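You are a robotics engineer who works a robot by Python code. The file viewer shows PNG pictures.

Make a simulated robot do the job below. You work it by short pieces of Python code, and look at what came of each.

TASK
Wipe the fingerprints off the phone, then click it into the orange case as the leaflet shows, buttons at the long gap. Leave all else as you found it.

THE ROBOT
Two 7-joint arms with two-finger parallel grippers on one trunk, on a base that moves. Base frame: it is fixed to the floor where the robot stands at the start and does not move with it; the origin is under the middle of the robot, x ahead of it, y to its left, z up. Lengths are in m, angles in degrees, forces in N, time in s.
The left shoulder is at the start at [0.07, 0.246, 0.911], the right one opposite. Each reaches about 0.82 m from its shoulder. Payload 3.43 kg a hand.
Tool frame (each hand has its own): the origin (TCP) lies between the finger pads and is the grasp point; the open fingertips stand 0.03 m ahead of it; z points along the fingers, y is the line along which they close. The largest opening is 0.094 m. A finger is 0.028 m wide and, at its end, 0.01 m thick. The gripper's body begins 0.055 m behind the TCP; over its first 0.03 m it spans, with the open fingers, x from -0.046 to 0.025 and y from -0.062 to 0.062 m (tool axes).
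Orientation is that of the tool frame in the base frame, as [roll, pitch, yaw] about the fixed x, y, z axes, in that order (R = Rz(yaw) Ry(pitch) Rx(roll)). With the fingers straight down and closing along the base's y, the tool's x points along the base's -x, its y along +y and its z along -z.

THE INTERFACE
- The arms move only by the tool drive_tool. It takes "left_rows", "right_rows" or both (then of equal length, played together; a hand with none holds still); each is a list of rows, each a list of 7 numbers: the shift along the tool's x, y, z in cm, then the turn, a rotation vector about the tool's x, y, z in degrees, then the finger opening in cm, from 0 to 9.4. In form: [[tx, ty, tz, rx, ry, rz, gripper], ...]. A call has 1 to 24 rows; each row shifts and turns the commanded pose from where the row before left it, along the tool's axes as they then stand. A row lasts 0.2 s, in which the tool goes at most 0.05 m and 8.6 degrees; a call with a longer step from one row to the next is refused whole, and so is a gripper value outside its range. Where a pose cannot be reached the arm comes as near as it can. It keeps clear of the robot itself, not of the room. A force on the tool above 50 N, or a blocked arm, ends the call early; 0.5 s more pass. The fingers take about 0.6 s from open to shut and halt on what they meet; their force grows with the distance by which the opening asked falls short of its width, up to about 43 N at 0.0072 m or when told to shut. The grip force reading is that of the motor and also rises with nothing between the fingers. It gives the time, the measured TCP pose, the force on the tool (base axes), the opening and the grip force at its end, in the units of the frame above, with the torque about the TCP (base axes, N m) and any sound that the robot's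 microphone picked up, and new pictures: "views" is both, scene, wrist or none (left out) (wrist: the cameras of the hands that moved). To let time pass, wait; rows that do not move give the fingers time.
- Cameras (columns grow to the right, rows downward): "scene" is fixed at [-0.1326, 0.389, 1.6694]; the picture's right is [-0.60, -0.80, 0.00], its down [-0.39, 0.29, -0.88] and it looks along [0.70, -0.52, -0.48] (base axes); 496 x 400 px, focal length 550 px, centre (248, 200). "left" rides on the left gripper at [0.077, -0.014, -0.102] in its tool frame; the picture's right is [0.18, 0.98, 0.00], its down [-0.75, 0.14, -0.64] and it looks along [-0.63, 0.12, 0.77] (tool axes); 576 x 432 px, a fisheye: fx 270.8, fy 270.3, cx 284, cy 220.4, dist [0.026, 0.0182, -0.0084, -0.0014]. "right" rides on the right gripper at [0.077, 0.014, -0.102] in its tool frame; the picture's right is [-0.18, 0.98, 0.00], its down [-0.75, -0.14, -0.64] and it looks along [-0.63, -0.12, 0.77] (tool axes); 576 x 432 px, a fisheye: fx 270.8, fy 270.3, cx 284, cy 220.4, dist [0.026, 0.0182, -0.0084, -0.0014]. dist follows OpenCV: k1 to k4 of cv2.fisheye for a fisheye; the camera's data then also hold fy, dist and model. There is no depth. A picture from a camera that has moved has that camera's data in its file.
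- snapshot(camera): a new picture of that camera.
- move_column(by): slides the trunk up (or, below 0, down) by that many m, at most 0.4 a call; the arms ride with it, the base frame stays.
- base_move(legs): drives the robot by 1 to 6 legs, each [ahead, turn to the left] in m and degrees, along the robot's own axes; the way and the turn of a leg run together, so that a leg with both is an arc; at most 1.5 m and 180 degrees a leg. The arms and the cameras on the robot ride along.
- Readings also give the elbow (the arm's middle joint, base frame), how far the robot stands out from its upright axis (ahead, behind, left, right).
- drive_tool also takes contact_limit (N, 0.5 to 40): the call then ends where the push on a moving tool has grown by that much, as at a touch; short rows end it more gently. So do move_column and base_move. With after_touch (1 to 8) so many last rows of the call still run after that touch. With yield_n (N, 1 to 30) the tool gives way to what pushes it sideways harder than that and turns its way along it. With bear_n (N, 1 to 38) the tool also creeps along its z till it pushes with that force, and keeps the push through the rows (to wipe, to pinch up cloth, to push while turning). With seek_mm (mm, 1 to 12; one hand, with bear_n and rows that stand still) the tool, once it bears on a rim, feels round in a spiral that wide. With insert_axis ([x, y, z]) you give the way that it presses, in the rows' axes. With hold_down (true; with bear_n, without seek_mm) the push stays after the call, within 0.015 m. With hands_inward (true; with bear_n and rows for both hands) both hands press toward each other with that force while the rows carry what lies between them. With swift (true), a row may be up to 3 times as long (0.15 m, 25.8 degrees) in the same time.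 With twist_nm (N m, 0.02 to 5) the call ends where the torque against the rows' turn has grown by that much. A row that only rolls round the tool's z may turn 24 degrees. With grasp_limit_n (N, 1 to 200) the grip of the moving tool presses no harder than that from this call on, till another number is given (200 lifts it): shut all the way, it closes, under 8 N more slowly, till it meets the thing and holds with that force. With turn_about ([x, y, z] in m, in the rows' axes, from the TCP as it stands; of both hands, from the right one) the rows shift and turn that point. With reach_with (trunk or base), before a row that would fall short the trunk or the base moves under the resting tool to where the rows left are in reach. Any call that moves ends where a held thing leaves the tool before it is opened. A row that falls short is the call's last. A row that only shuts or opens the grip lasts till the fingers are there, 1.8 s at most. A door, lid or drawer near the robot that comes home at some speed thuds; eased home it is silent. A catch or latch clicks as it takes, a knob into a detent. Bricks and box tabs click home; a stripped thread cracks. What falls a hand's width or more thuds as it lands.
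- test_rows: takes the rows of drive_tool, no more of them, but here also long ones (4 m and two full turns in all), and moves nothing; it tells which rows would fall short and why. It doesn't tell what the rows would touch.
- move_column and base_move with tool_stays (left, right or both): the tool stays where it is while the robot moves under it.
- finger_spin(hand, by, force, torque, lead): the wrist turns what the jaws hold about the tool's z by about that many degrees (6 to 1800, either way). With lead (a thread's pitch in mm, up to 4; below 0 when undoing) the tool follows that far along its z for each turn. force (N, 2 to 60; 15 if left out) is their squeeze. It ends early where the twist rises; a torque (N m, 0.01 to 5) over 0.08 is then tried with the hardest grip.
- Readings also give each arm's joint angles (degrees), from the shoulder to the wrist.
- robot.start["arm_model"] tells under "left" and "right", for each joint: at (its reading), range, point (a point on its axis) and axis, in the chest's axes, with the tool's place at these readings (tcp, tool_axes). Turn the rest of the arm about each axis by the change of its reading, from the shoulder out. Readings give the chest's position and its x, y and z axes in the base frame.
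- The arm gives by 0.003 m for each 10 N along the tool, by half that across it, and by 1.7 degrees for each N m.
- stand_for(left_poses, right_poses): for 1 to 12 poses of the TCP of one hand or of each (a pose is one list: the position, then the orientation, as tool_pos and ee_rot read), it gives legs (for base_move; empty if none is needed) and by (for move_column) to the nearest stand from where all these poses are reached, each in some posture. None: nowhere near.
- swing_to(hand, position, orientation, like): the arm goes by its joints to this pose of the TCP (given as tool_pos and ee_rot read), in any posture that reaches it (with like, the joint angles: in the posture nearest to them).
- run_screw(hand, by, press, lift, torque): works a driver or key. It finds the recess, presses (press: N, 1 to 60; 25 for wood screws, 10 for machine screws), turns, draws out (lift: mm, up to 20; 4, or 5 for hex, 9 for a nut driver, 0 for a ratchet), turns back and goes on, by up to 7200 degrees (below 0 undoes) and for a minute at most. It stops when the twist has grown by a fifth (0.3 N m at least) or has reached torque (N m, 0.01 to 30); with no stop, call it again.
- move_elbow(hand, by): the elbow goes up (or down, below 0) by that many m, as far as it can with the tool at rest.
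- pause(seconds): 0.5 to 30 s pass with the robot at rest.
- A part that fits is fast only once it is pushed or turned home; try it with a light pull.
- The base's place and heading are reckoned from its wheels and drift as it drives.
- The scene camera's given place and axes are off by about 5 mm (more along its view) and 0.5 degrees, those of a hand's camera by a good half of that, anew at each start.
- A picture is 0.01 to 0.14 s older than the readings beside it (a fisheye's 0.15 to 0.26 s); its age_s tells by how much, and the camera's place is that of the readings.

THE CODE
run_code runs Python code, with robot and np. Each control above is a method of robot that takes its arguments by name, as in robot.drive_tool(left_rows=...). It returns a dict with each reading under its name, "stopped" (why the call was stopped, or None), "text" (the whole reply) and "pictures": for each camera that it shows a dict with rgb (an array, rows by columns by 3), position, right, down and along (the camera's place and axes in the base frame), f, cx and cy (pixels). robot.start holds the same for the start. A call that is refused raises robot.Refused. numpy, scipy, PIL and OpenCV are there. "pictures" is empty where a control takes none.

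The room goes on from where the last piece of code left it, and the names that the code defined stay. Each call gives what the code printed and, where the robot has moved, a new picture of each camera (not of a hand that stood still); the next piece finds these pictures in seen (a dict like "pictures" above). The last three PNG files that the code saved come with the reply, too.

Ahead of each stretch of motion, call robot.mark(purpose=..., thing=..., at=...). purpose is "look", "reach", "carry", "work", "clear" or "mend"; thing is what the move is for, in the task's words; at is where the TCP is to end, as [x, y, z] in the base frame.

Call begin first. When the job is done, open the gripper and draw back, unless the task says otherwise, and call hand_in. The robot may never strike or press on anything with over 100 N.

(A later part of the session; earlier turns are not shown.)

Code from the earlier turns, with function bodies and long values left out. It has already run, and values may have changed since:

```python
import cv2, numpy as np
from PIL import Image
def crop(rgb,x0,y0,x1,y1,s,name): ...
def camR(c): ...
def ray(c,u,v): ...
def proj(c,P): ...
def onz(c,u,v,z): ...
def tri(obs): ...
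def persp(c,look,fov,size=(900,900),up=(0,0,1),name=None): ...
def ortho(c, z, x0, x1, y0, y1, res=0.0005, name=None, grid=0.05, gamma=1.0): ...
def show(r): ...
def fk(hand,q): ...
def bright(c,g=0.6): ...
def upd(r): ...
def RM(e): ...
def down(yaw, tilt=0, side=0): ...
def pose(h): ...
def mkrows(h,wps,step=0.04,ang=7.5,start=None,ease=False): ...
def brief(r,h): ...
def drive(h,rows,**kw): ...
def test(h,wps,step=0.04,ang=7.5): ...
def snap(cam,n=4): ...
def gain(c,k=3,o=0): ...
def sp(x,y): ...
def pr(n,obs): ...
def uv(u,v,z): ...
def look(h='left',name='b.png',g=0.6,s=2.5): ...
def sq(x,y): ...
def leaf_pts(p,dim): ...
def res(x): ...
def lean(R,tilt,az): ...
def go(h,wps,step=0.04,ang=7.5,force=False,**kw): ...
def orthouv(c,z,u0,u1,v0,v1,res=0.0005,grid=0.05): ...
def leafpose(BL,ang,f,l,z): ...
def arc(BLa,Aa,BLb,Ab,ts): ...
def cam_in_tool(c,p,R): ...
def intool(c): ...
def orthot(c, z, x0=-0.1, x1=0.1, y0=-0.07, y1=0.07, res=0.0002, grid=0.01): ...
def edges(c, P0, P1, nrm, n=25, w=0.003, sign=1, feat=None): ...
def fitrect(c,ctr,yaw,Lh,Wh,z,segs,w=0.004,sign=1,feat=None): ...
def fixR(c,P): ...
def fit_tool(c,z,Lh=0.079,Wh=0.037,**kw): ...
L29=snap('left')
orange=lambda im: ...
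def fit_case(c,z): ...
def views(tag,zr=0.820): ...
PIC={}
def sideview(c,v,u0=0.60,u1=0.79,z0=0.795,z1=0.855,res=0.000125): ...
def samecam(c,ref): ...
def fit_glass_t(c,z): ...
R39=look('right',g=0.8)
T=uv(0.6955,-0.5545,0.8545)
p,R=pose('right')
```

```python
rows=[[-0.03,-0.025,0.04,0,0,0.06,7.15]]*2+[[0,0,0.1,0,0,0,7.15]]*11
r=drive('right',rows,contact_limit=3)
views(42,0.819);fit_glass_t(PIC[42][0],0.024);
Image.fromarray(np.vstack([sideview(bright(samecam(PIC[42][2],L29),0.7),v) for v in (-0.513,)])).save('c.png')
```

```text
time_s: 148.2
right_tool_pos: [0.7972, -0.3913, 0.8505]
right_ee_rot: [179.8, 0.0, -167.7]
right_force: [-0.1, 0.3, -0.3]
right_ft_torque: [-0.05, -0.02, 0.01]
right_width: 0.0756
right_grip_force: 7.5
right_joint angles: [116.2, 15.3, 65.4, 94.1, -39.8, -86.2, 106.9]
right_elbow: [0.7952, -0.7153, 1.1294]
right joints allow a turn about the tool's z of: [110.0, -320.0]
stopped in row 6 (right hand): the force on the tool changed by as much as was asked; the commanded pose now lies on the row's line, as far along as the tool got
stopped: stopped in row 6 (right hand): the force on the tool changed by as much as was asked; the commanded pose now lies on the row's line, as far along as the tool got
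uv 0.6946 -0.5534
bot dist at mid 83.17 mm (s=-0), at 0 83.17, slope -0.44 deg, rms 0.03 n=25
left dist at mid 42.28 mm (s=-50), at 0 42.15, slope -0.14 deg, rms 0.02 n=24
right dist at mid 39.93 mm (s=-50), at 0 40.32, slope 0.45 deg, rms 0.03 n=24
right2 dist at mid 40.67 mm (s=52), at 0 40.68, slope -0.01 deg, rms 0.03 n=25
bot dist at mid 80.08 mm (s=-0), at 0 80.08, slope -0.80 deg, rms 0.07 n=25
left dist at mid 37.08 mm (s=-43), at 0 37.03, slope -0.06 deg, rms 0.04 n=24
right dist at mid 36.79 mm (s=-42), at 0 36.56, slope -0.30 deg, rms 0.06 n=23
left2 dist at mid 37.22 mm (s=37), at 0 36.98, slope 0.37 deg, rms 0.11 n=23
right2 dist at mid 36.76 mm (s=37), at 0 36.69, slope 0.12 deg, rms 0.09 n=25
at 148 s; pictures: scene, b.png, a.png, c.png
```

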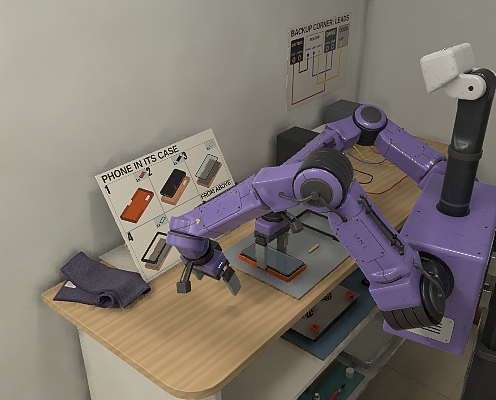

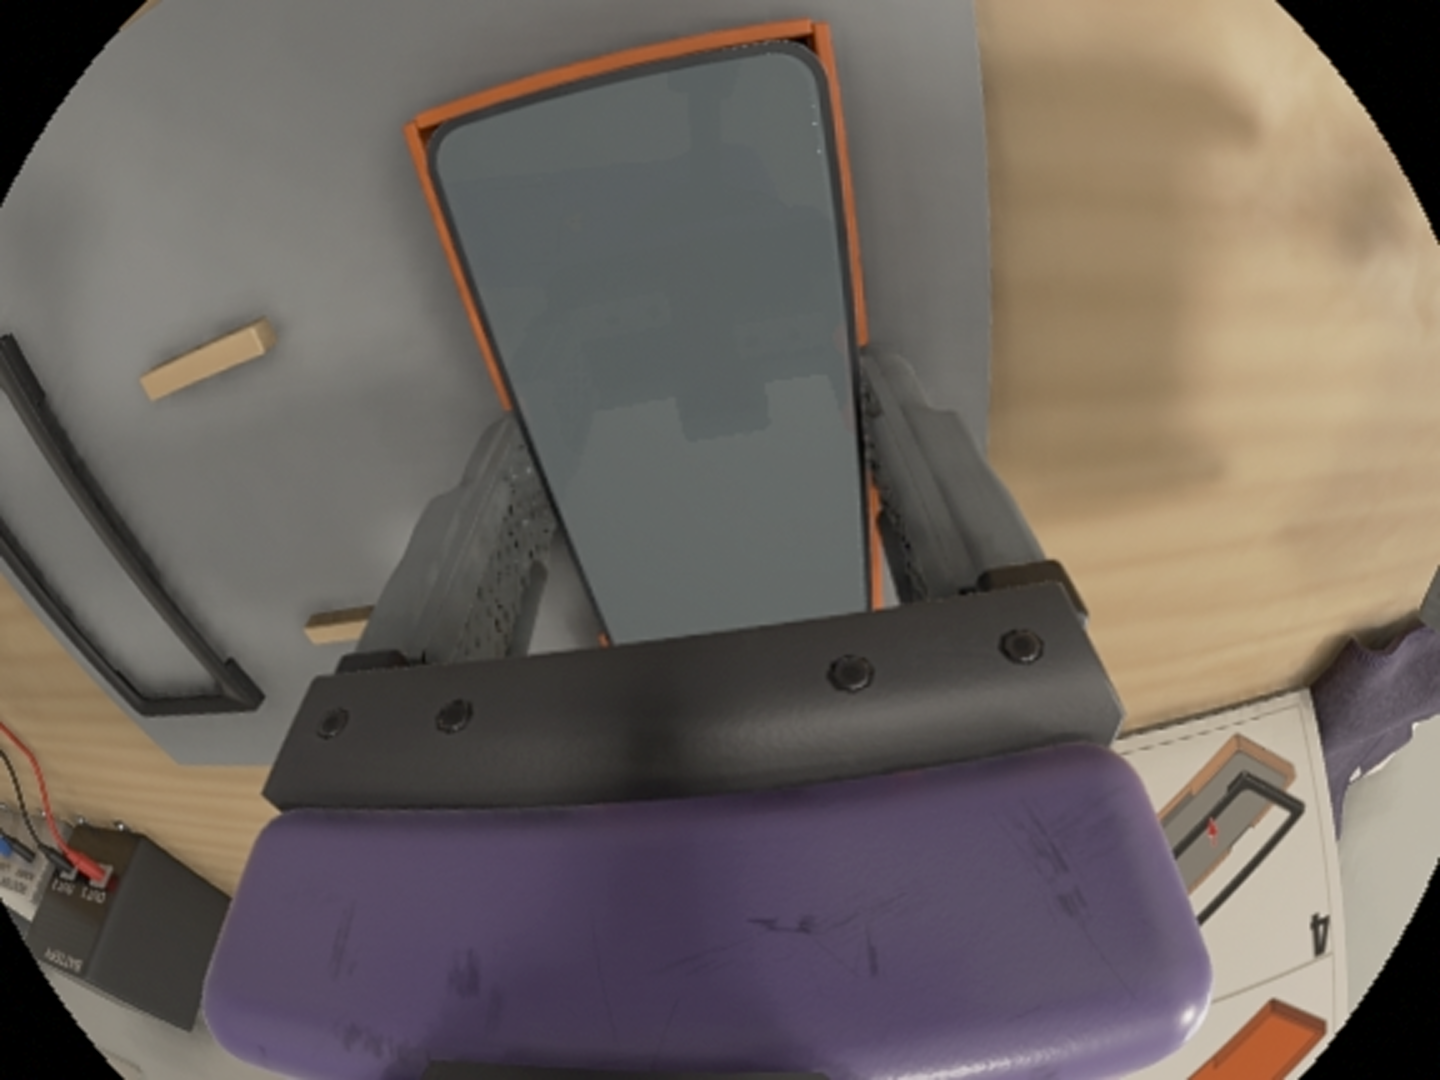

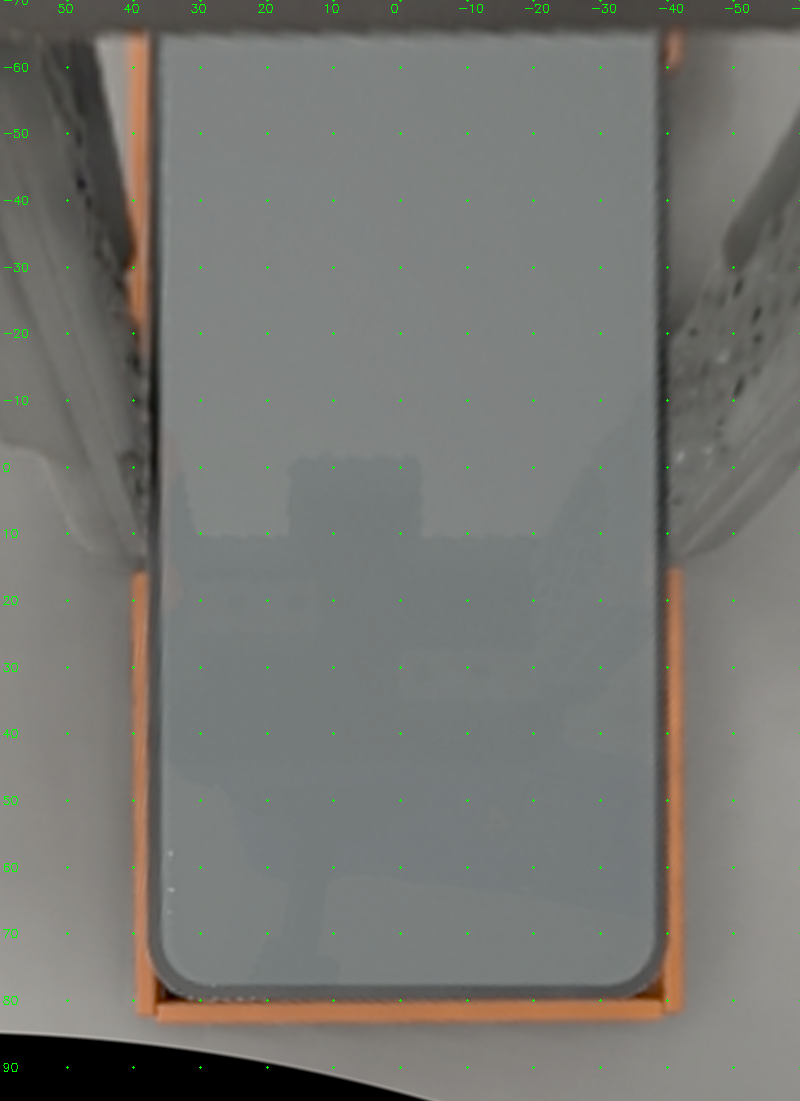

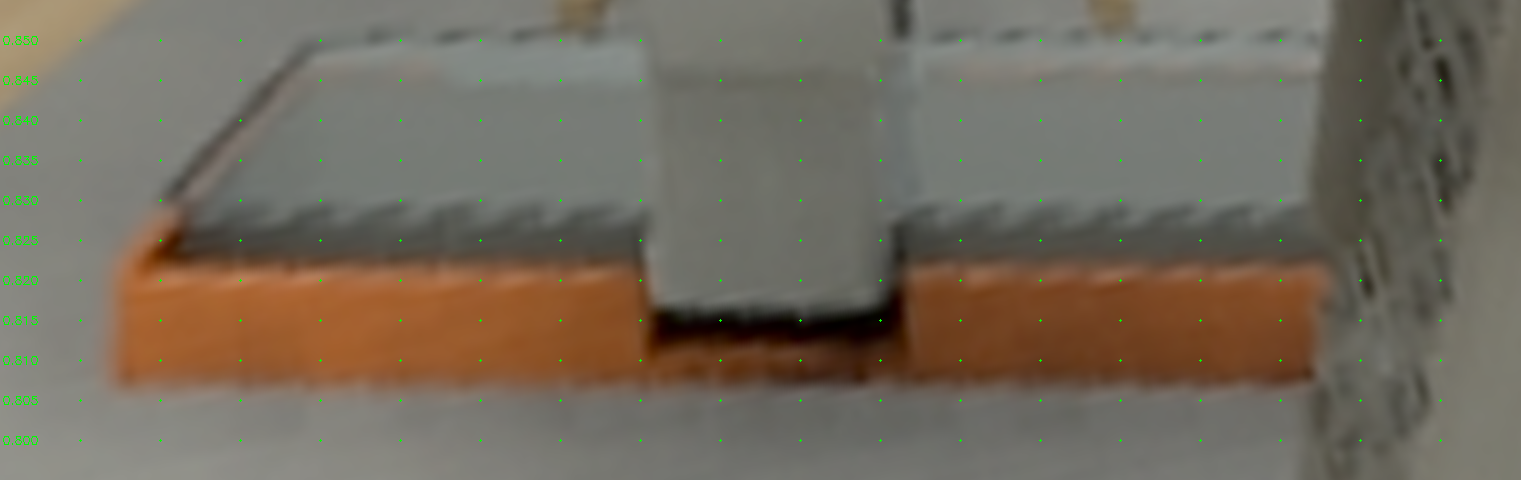

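```python
rows=[[0,-0.035,-0.02,0,0,-0.05,7.15]]*2+[[0,0,0.1,0,0,0,7.15]]*11
r=drive('right',rows,contact_limit=5)
views(43,0.8205);fit_glass_t(PIC[43][0],0.024);
Image.fromarray(np.vstack([sideview(bright(samecam(PIC[43][2],L29),0.7),v) for v in (-0.513,)])).save('c.png')
```

```text
time_s: 150.0
right_tool_pos: [0.7993, -0.3928, 0.8503]
right_ee_rot: [179.3, 0.0, -167.7]
right_force: [0.8, -0.7, 0.2]
right_ft_torque: [0.01, -0.01, 0.0]
right_width: 0.0756
right_grip_force: 7.5
right_joint angles: [116.3, 15.7, 65.3, 94.4, -40.1, -85.5, 106.5]
right_elbow: [0.7954, -0.718, 1.1243]
right joints allow a turn about the tool's z of: [110.0, -320.0]
stopped in row 6 (right hand): the force on the tool changed by as much as was asked; the commanded pose now lies on the row's line, as far along as the tool got
stopped: stopped in row 6 (right hand): the force on the tool changed by as much as was asked; the commanded pose now lies on the row's line, as far along as the tool got
uv 0.6963 -0.5553
bot dist at mid 84.28 mm (s=-0), at 0 84.28, slope -0.37 deg, rms 0.04 n=25
left dist at mid 41.09 mm (s=-50), at 0 41.01, slope -0.10 deg, rms 0.02 n=21
right dist at mid 40.61 mm (s=-50), at 0 40.92, slope 0.35 deg, rms 0.02 n=21
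right2 dist at mid 41.25 mm (s=52), at 0 41.53, slope -0.31 deg, rms 0.03 n=25
bot dist at mid 81.11 mm (s=-0), at 0 81.11, slope -0.43 deg, rms 0.02 n=21
left dist at mid 37.01 mm (s=-43), at 0 36.89, slope -0.17 deg, rms 0.03 n=21
right dist at mid 36.83 mm (s=-42), at 0 36.62, slope -0.29 deg, rms 0.12 n=23
left2 dist at mid 37.21 mm (s=37), at 0 37.07, slope 0.21 deg, rms 0.11 n=25
right2 dist at mid 37.39 mm (s=37), at 0 36.44, slope 1.48 deg, rms 0.42 n=25
at 150 s; pictures: scene, b.png, a.png, c.png
```

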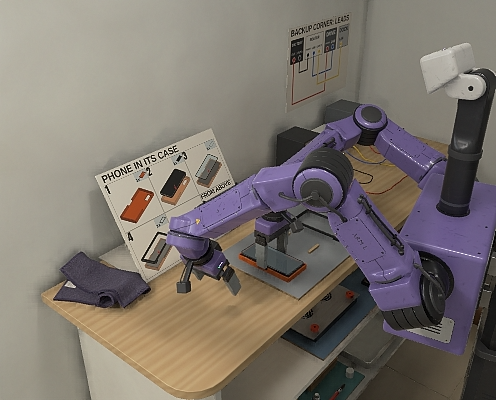

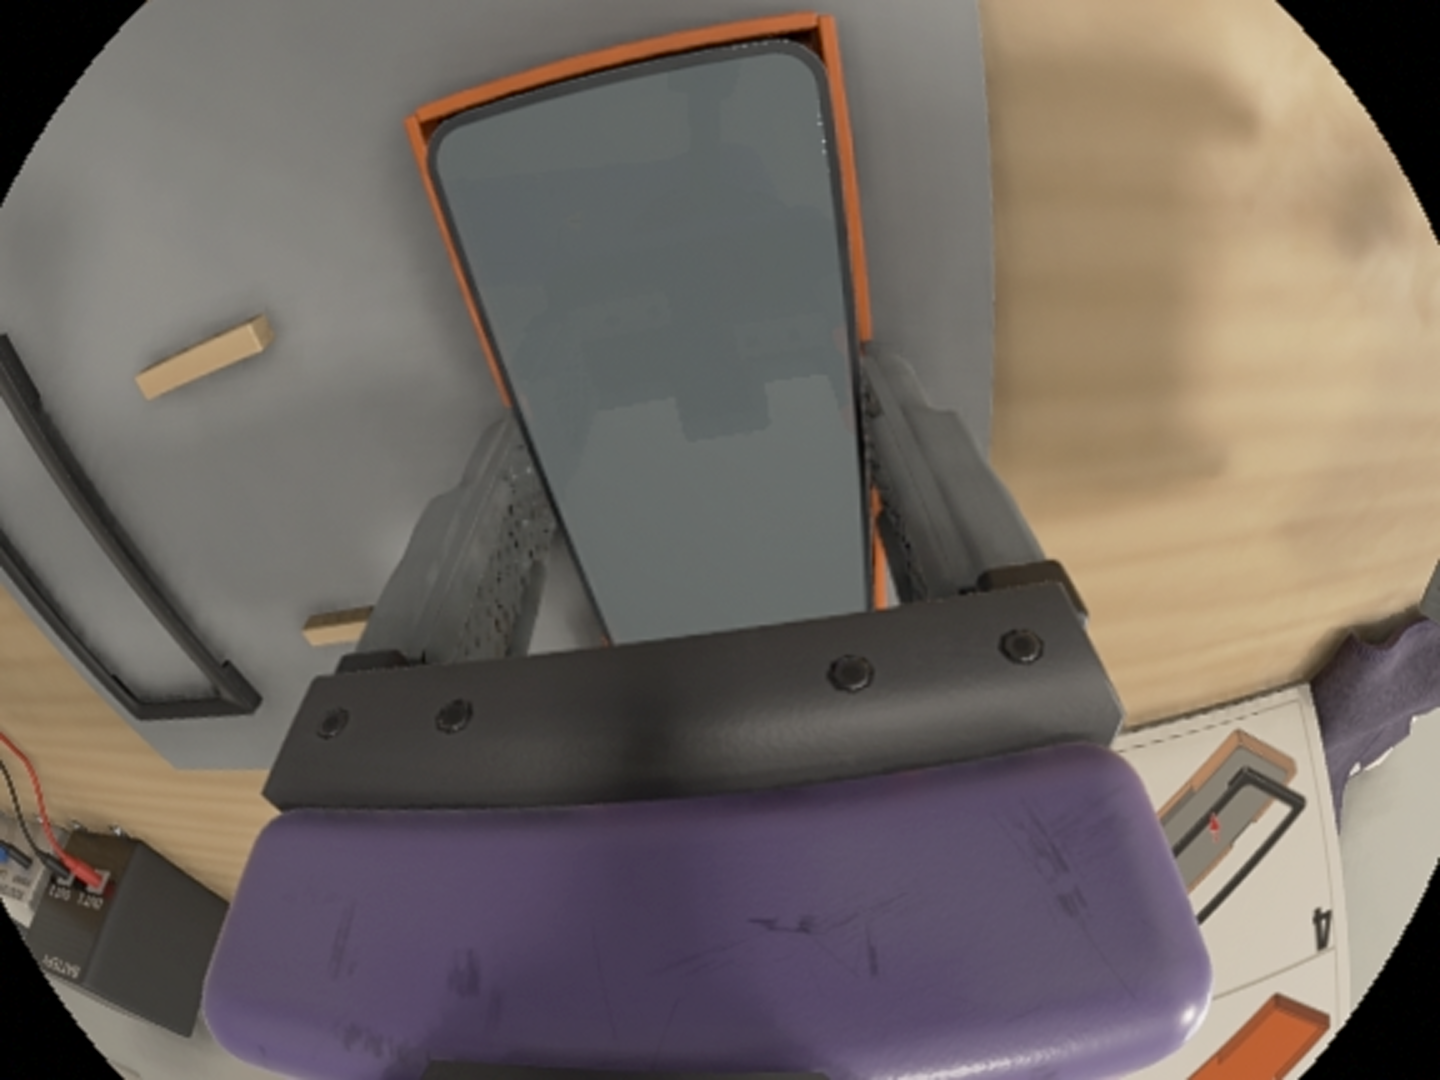

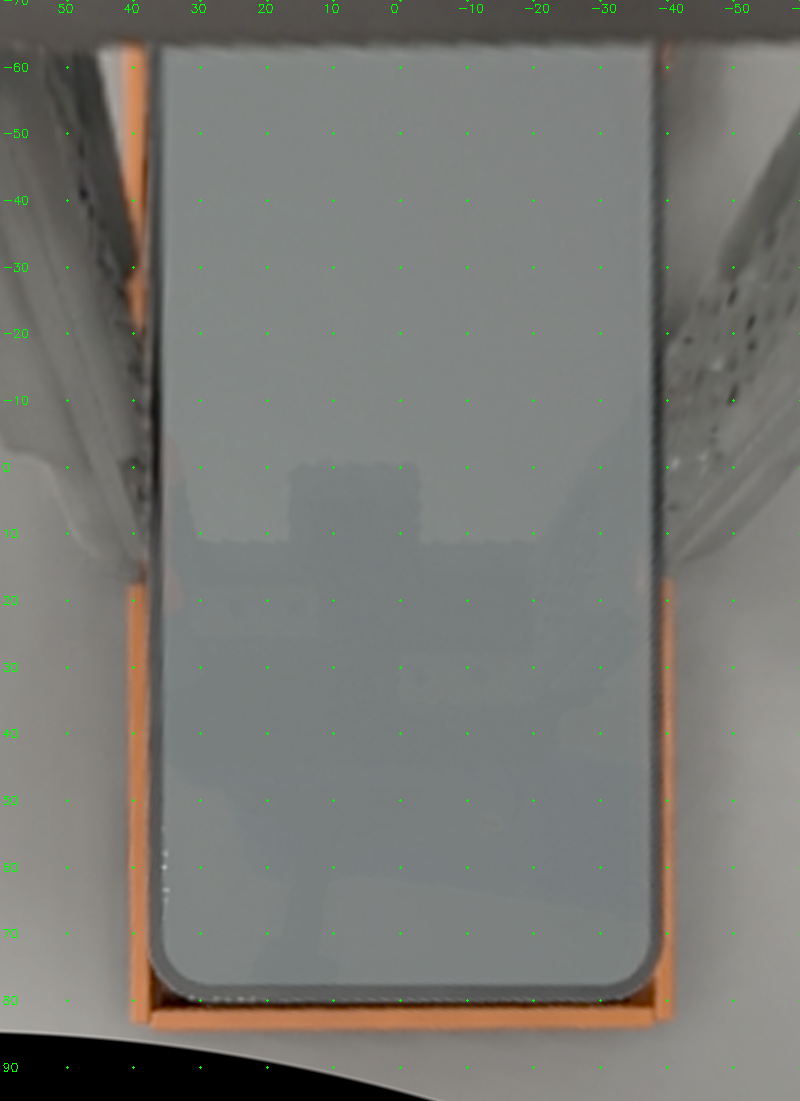

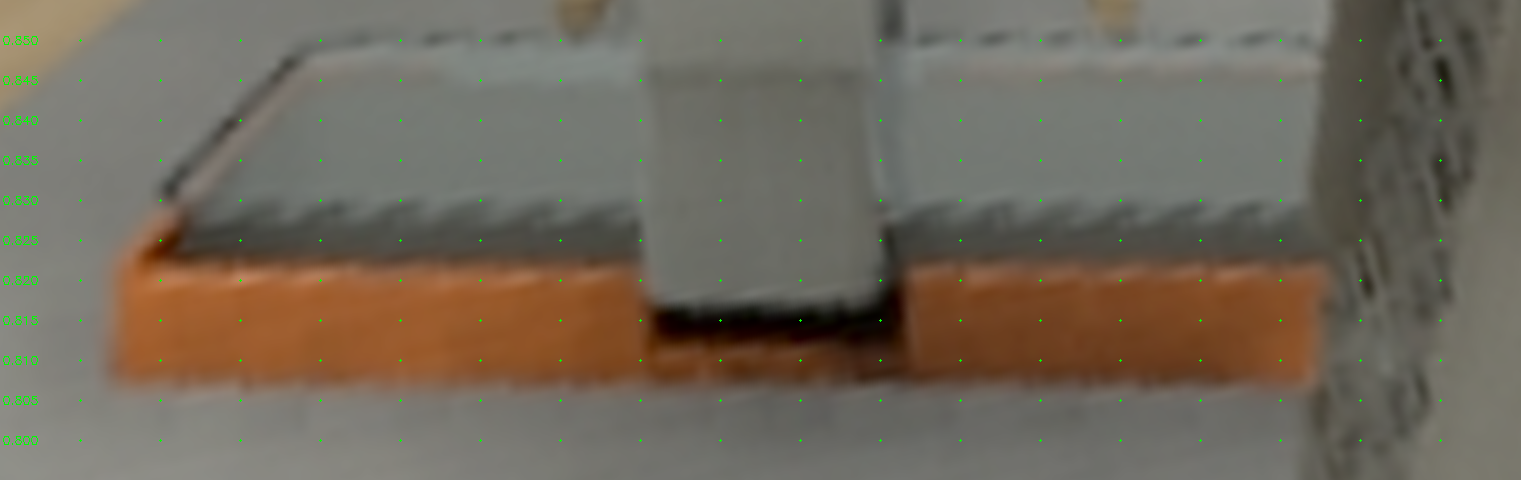

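```python
r=drive('right',[[0.045,0.02,-0.02,0,0,0,7.15]]*2)
views(44,0.8205)
Image.fromarray(np.vstack([sideview(bright(samecam(PIC[44][2],L29),0.7),v) for v in (-0.513,)])).save('c.png')
```

```text
time_s: 150.7
right_tool_pos: [0.7966, -0.3916, 0.8506]
right_ee_rot: [179.8, 0.3, -167.3]
right_force: [0.2, -0.1, 1.1]
right_ft_torque: [0.01, -0.02, -0.03]
right_width: 0.0756
right_grip_force: 7.7
right_joint angles: [116.5, 15.2, 65.2, 94.3, -40.0, -85.9, 106.5]
right_elbow: [0.7935, -0.7169, 1.131]
right joints allow a turn about the tool's z of: [110.0, -320.0]
stopped: None
uv 0.6939 -0.5535
bot dist at mid 83.76 mm (s=-0), at 0 83.76, slope -0.36 deg, rms 0.04 n=25
left dist at mid 41.41 mm (s=-50), at 0 41.39, slope -0.03 deg, rms 0.02 n=21
right dist at mid 40.05 mm (s=-50), at 0 40.33, slope 0.32 deg, rms 0.04 n=25
right2 dist at mid 40.62 mm (s=52), at 0 40.38, slope 0.26 deg, rms 0.01 n=23
at 151 s; pictures: scene, b.png, a.png, c.png
```

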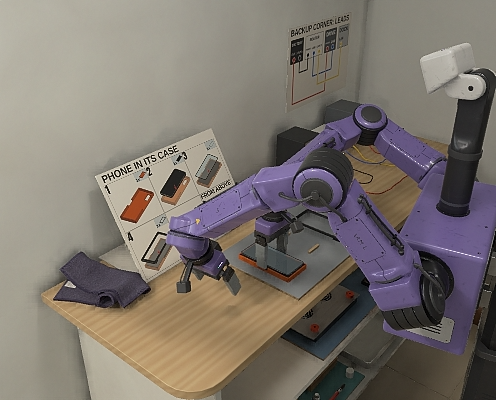

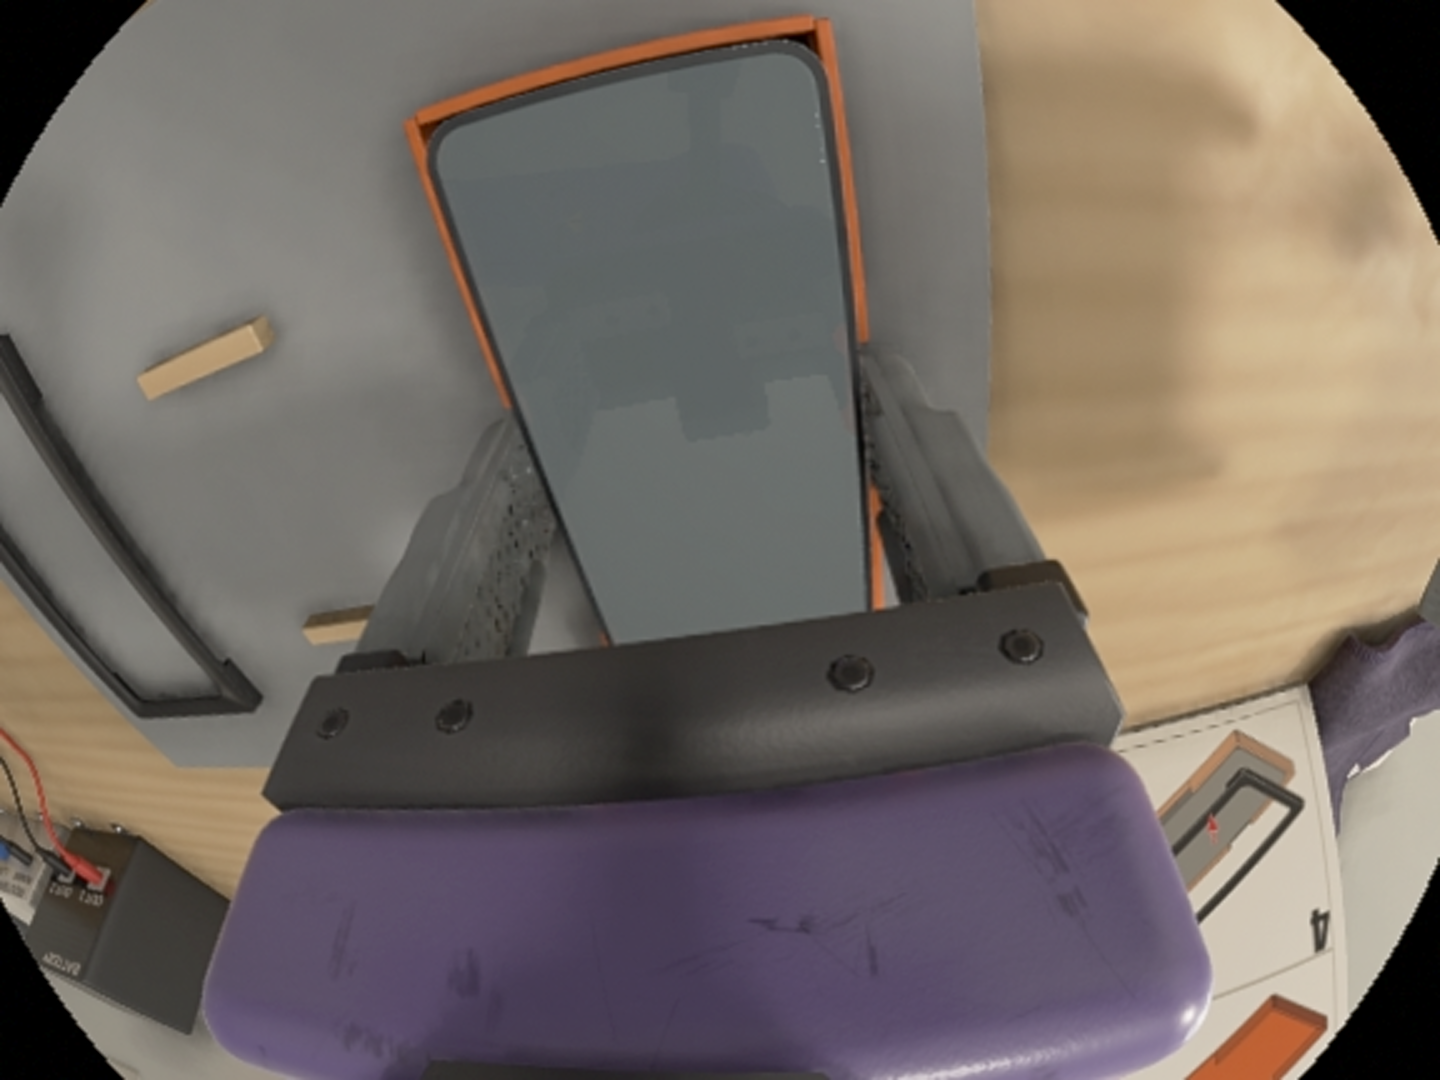

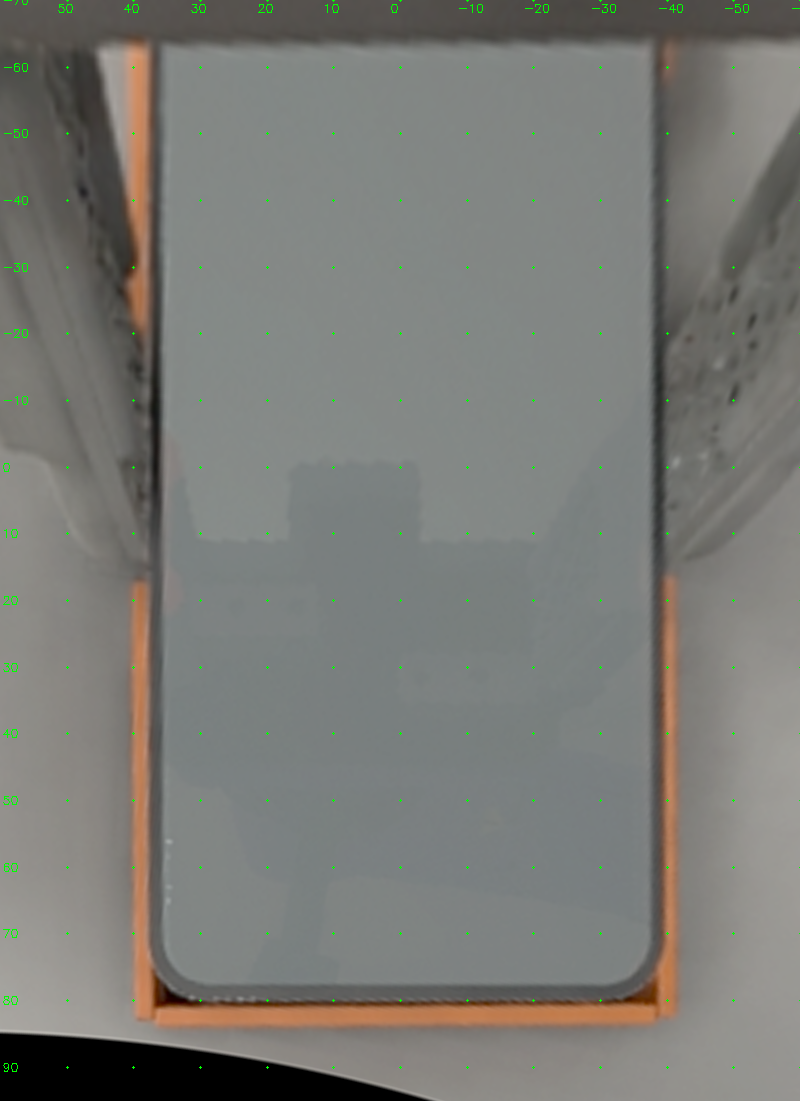

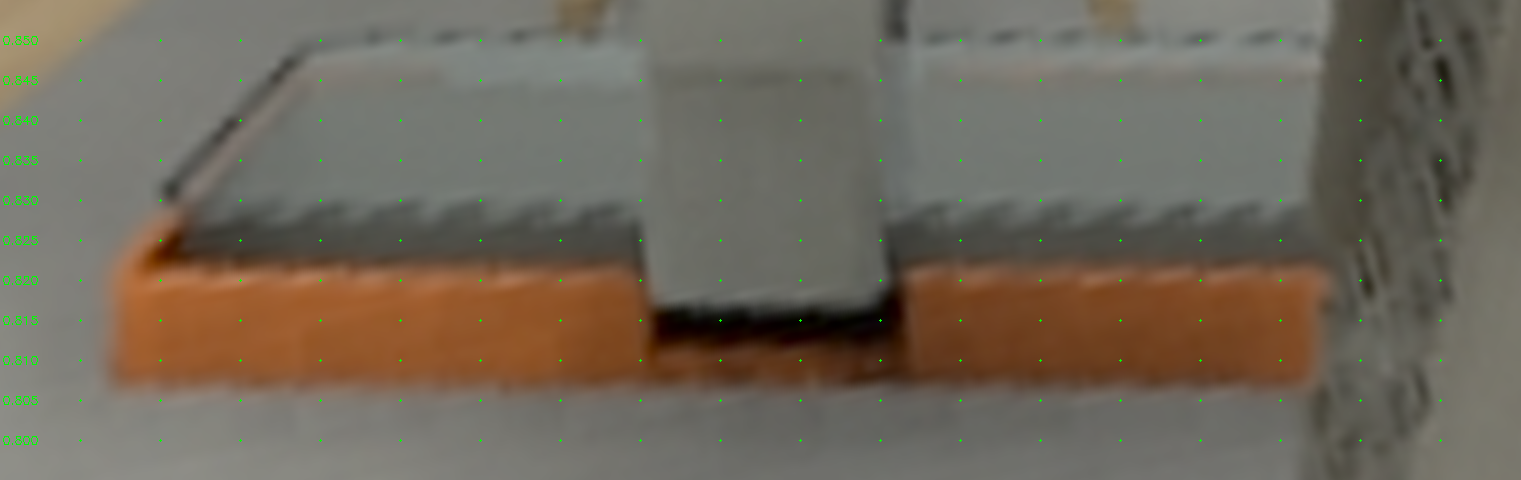

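```python
rows=[[0.04,0,0.02,0,0,0,7.15]]+[[0,0,0.1,0,0,0,7.15]]*9
r=drive('right',rows,contact_limit=12)
views(45,0.8205)
Image.fromarray(np.vstack([sideview(bright(samecam(PIC[45][2],L29),0.7),v) for v in (-0.513,)])).save('c.png')
```

```text
time_s: 153.1
right_tool_pos: [0.7969, -0.3926, 0.8497]
right_ee_rot: [179.4, 0.1, -167.2]
right_force: [0.4, -0.1, 2.0]
right_ft_torque: [0.06, 0.01, 0.02]
right_width: 0.0752
right_grip_force: 12.7
right_joint angles: [116.7, 15.4, 64.9, 94.4, -39.8, -85.2, 106.0]
right_elbow: [0.792, -0.7164, 1.1274]
right joints allow a turn about the tool's z of: [110.0, -320.0]
stopped in row 10 (right hand): the force on the tool changed by as much as was asked; the commanded pose now lies on the row's line, as far along as the tool got
stopped: stopped in row 10 (right hand): the force on the tool changed by as much as was asked; the commanded pose now lies on the row's line, as far along as the tool got
uv 0.694 -0.5546
bot dist at mid 82.83 mm (s=-0), at 0 82.83, slope 0.02 deg, rms 0.04 n=25
left dist at mid 40.97 mm (s=-50), at 0 41.12, slope 0.17 deg, rms 0.03 n=23
right dist at mid 40.38 mm (s=-50), at 0 40.34, slope -0.04 deg, rms 0.04 n=24
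right2 dist at mid 40.36 mm (s=52), at 0 40.44, slope -0.09 deg, rms 0.02 n=24
at 153 s; pictures: scene, b.png, a.png, c.png
```

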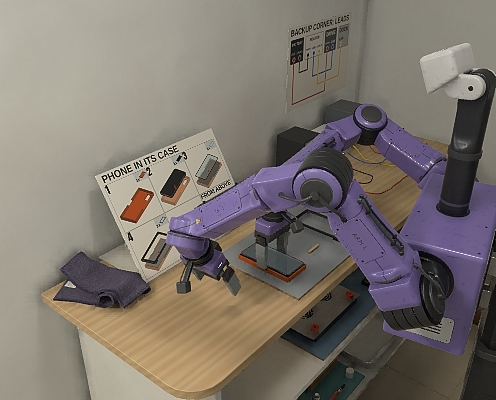

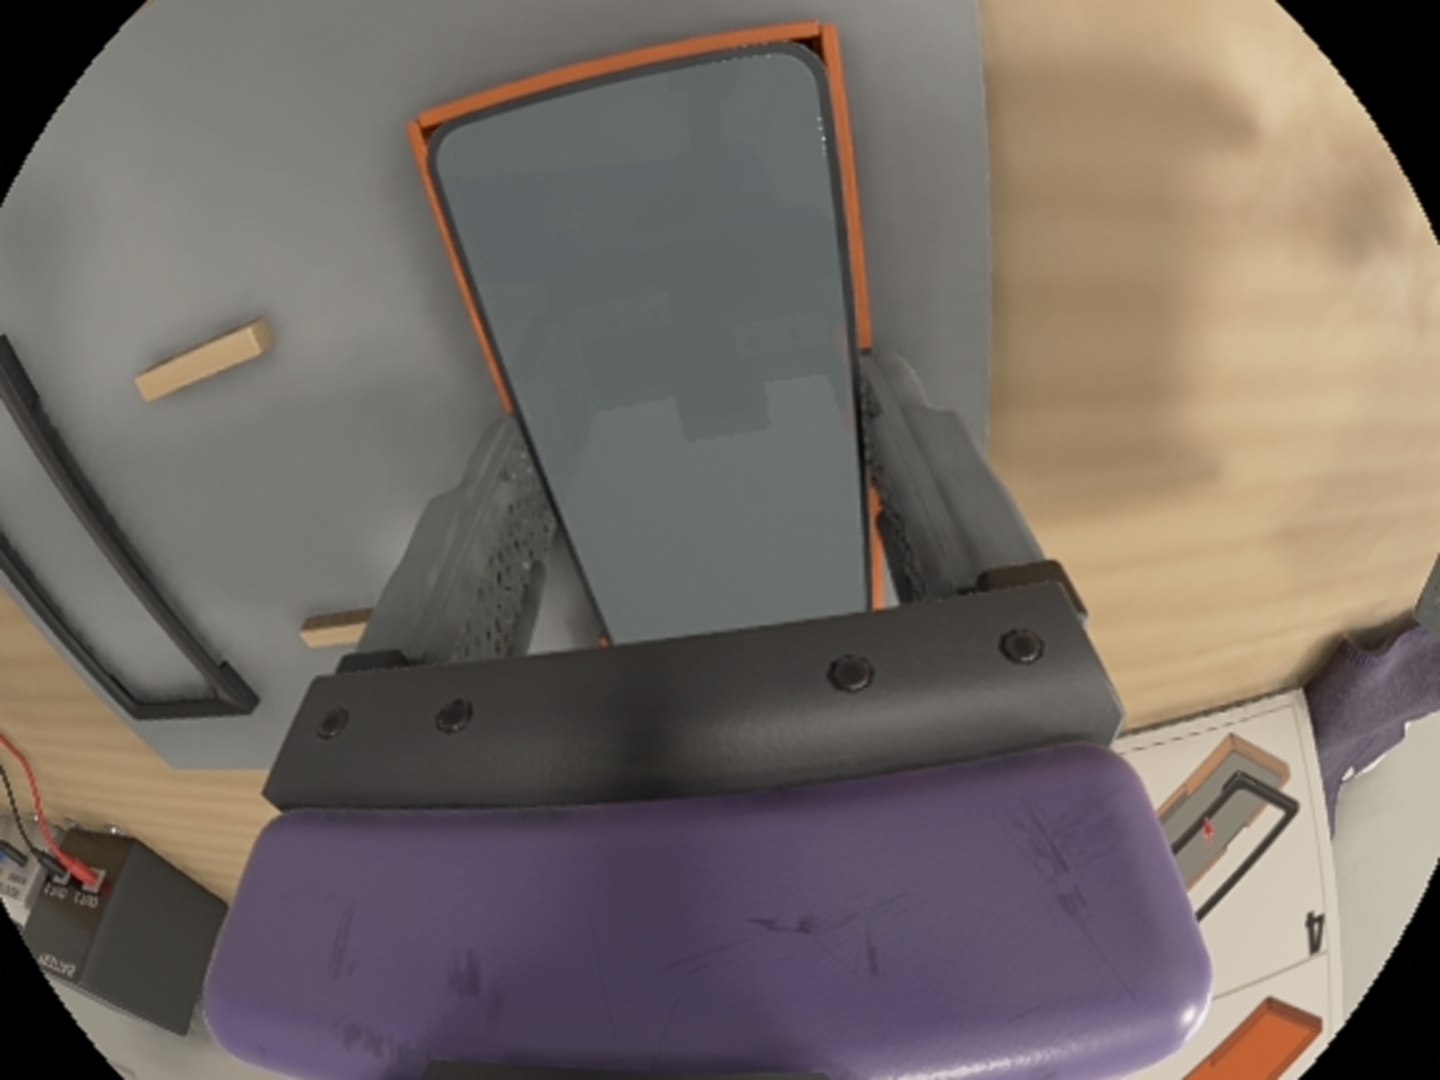

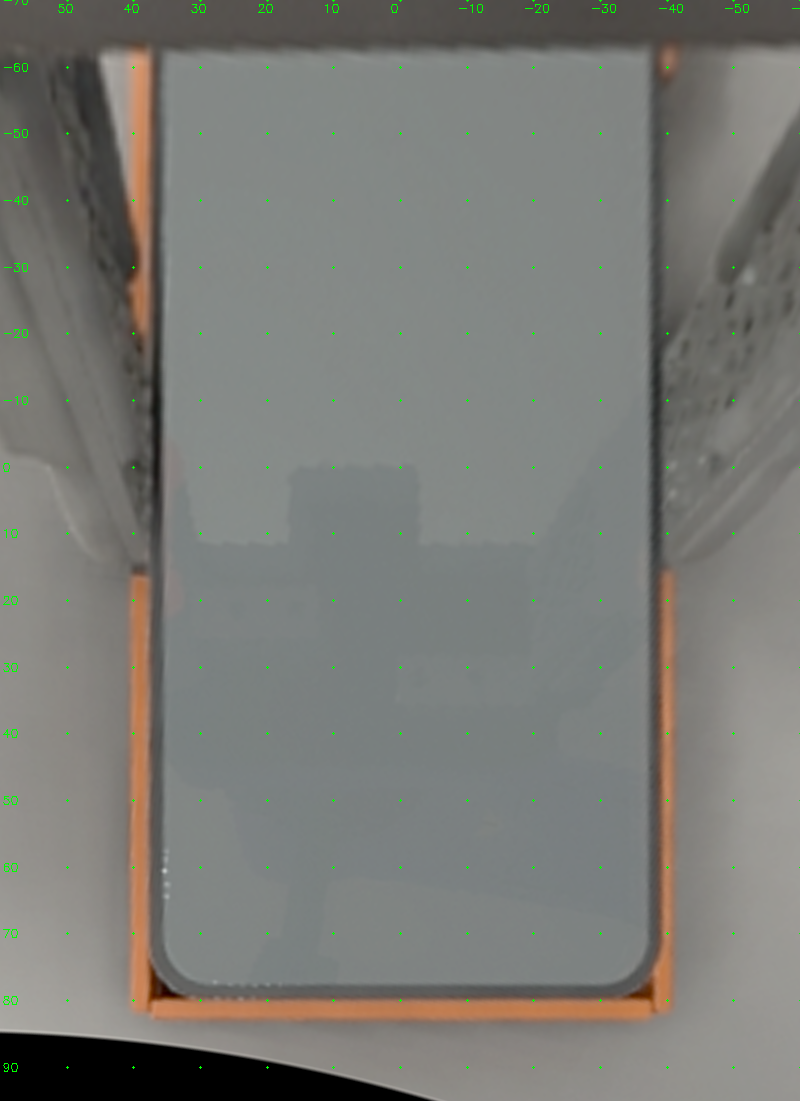

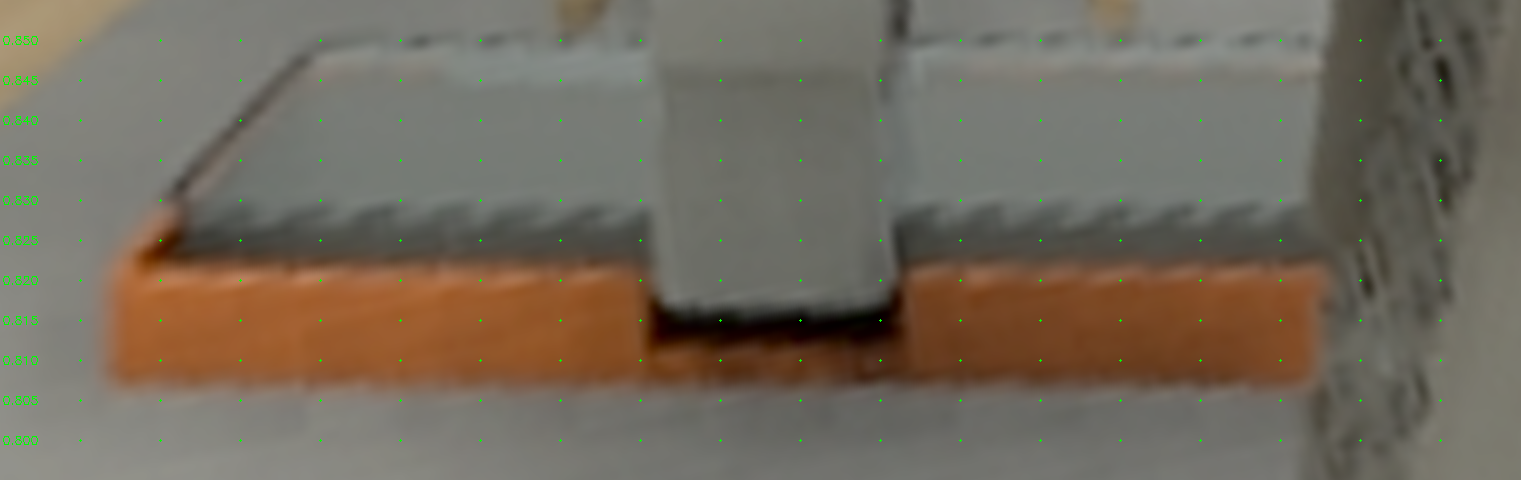

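```python
r=drive('right',[[-0.025,-0.005,-0.02,0,0,0,7.15]]*2)
views(46,0.8205)
```

```text
time_s: 153.7
right_tool_pos: [0.7969, -0.3925, 0.8498]
right_ee_rot: [179.5, 0.1, -167.2]
right_force: [0.1, -0.7, 2.4]
right_ft_torque: [0.09, 0.07, -0.02]
right_width: 0.0752
right_grip_force: 12.1
right_joint angles: [116.7, 15.3, 64.9, 94.4, -39.7, -85.3, 106.1]
right_elbow: [0.792, -0.7164, 1.1274]
right joints allow a turn about the tool's z of: [110.0, -320.0]
stopped: None
uv 0.694 -0.5545
bot dist at mid 82.78 mm (s=-0), at 0 82.78, slope -0.07 deg, rms 0.04 n=25
left dist at mid 40.92 mm (s=-50), at 0 41.06, slope 0.16 deg, rms 0.03 n=23
right dist at mid 40.35 mm (s=-50), at 0 40.32, slope -0.03 deg, rms 0.02 n=20
right2 dist at mid 40.39 mm (s=52), at 0 40.50, slope -0.12 deg, rms 0.02 n=24
at 154 s; pictures: scene, b.png, a.png, c.png
```

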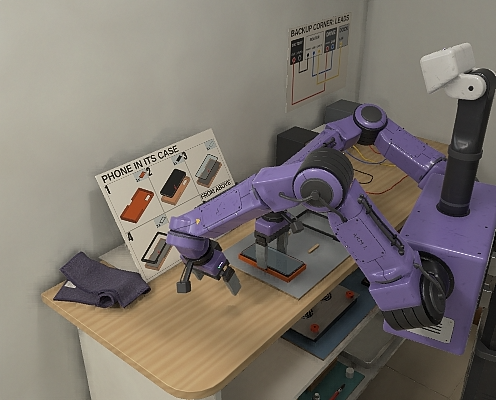

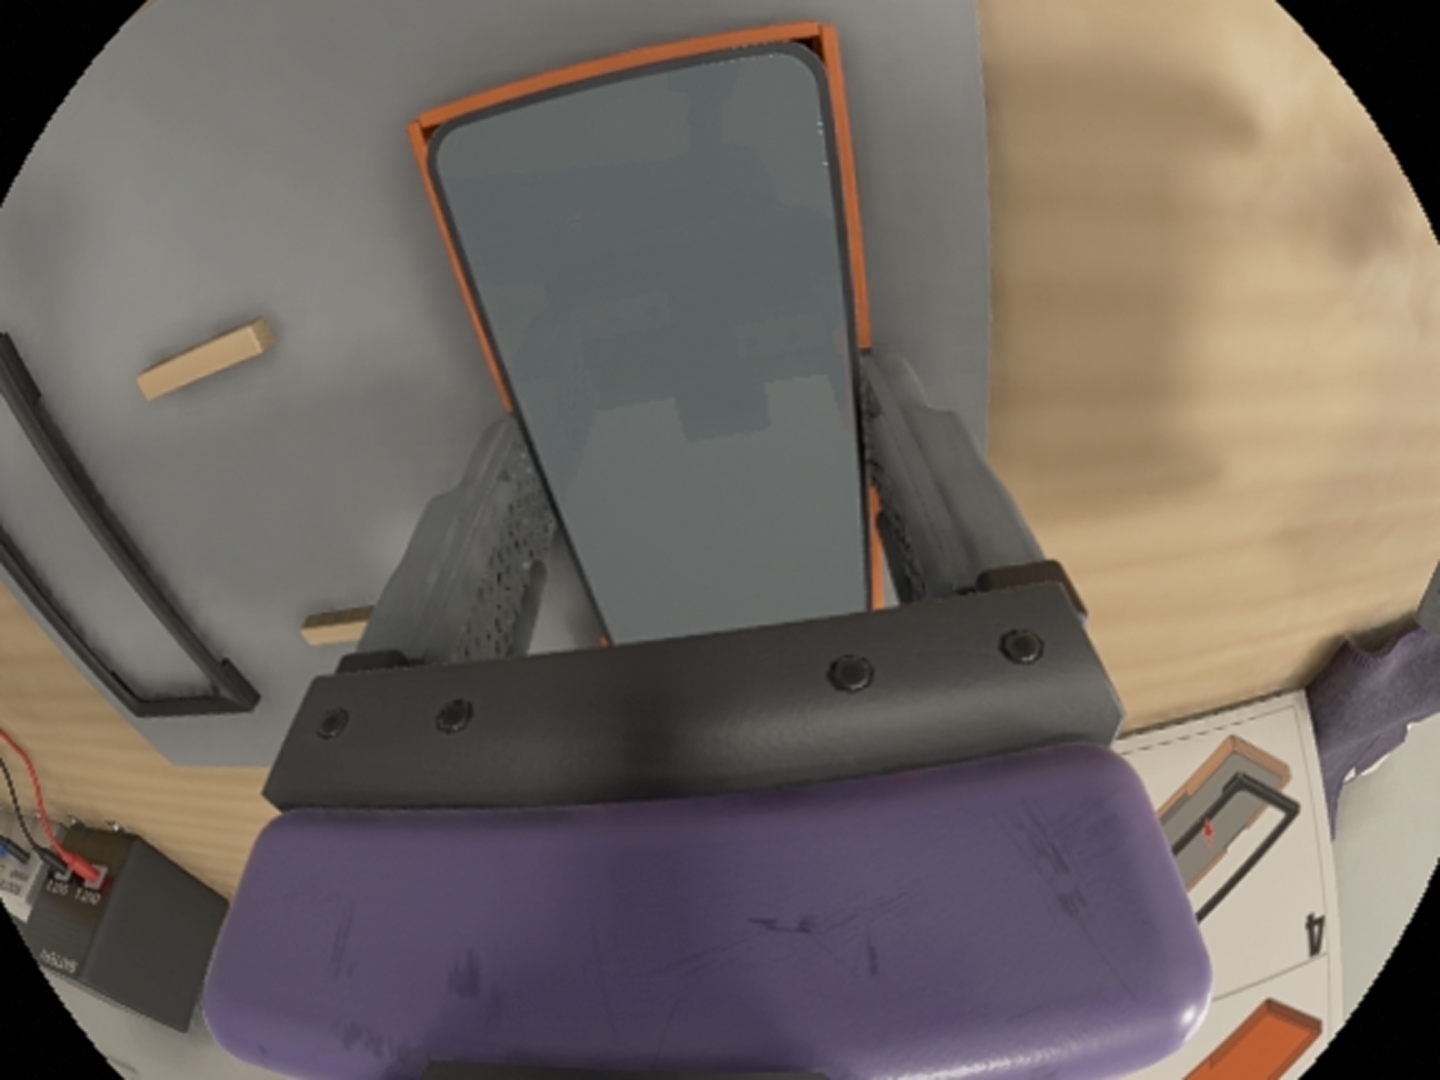

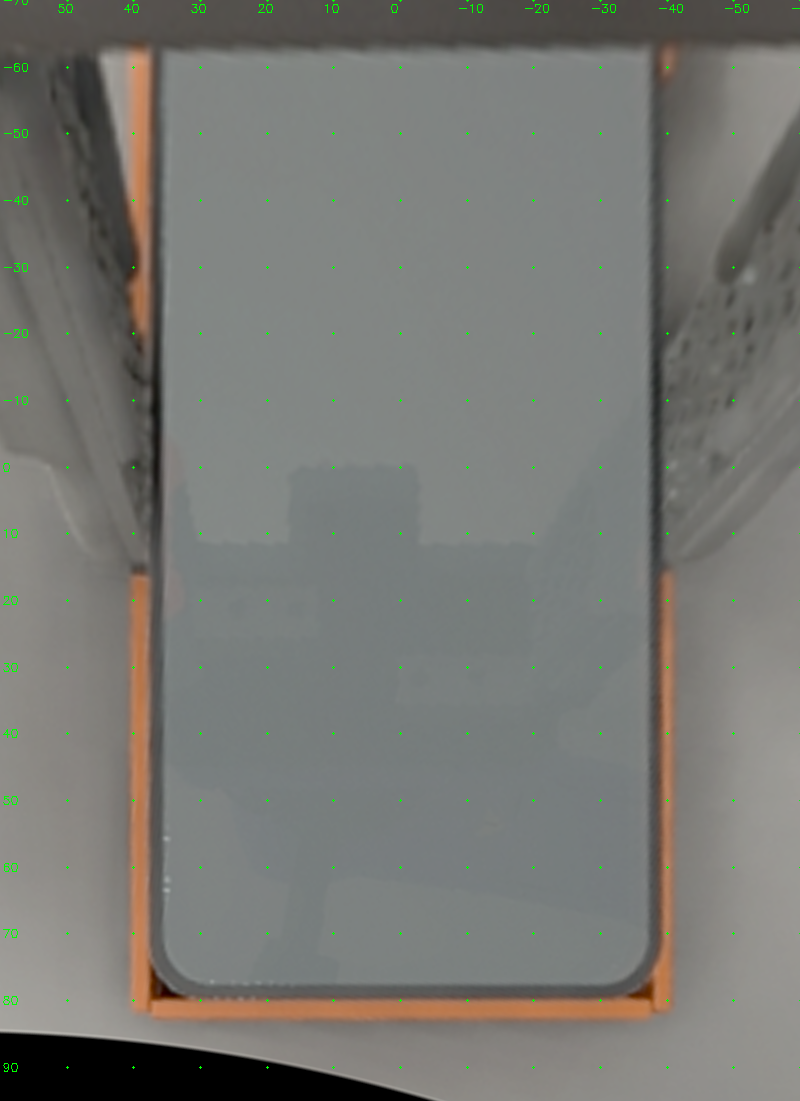

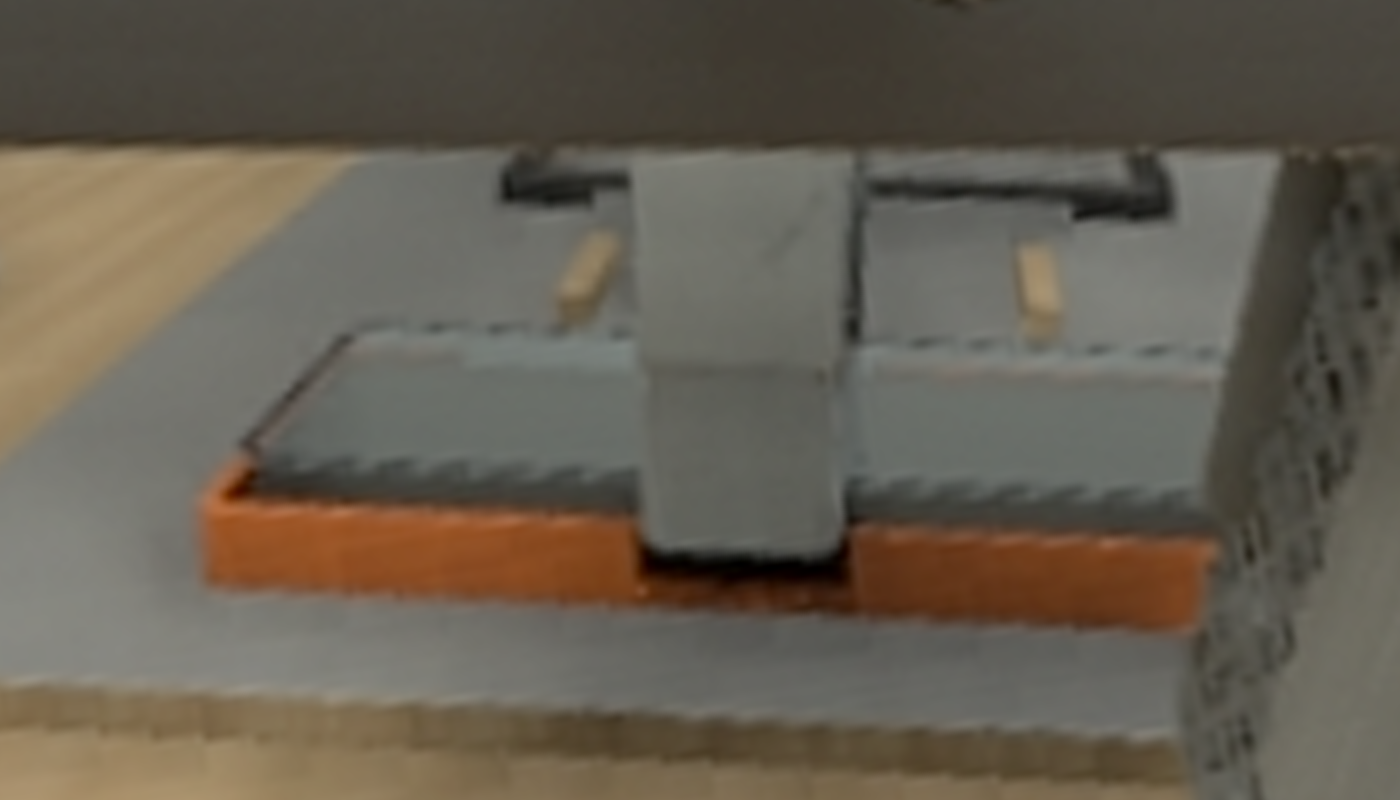

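```python
r=drive('right',[[-0.005,0,-0.055,0,0,0,7.15]]*2)
views(47,0.8205)
```

```text
time_s: 154.2
right_tool_pos: [0.7971, -0.3927, 0.8497]
right_ee_rot: [179.5, 0.0, -167.2]
right_force: [0.2, 1.2, 0.5]
right_ft_torque: [0.07, -0.01, -0.01]
right_width: 0.0752
right_grip_force: 12.6
right_joint angles: [116.6, 15.4, 64.9, 94.4, -39.7, -85.2, 105.9]
right_elbow: [0.792, -0.7164, 1.1274]
right joints allow a turn about the tool's z of: [110.0, -320.0]
stopped: None
uv 0.6942 -0.5547
bot dist at mid 82.84 mm (s=-0), at 0 82.84, slope -0.01 deg, rms 0.03 n=25
left dist at mid 40.82 mm (s=-50), at 0 41.01, slope 0.22 deg, rms 0.04 n=23
right dist at mid 40.42 mm (s=-50), at 0 40.38, slope -0.04 deg, rms 0.04 n=23
right2 dist at mid 40.38 mm (s=52), at 0 40.47, slope -0.10 deg, rms 0.02 n=25
at 154 s; pictures: scene, b.png, a.png, c.png
```

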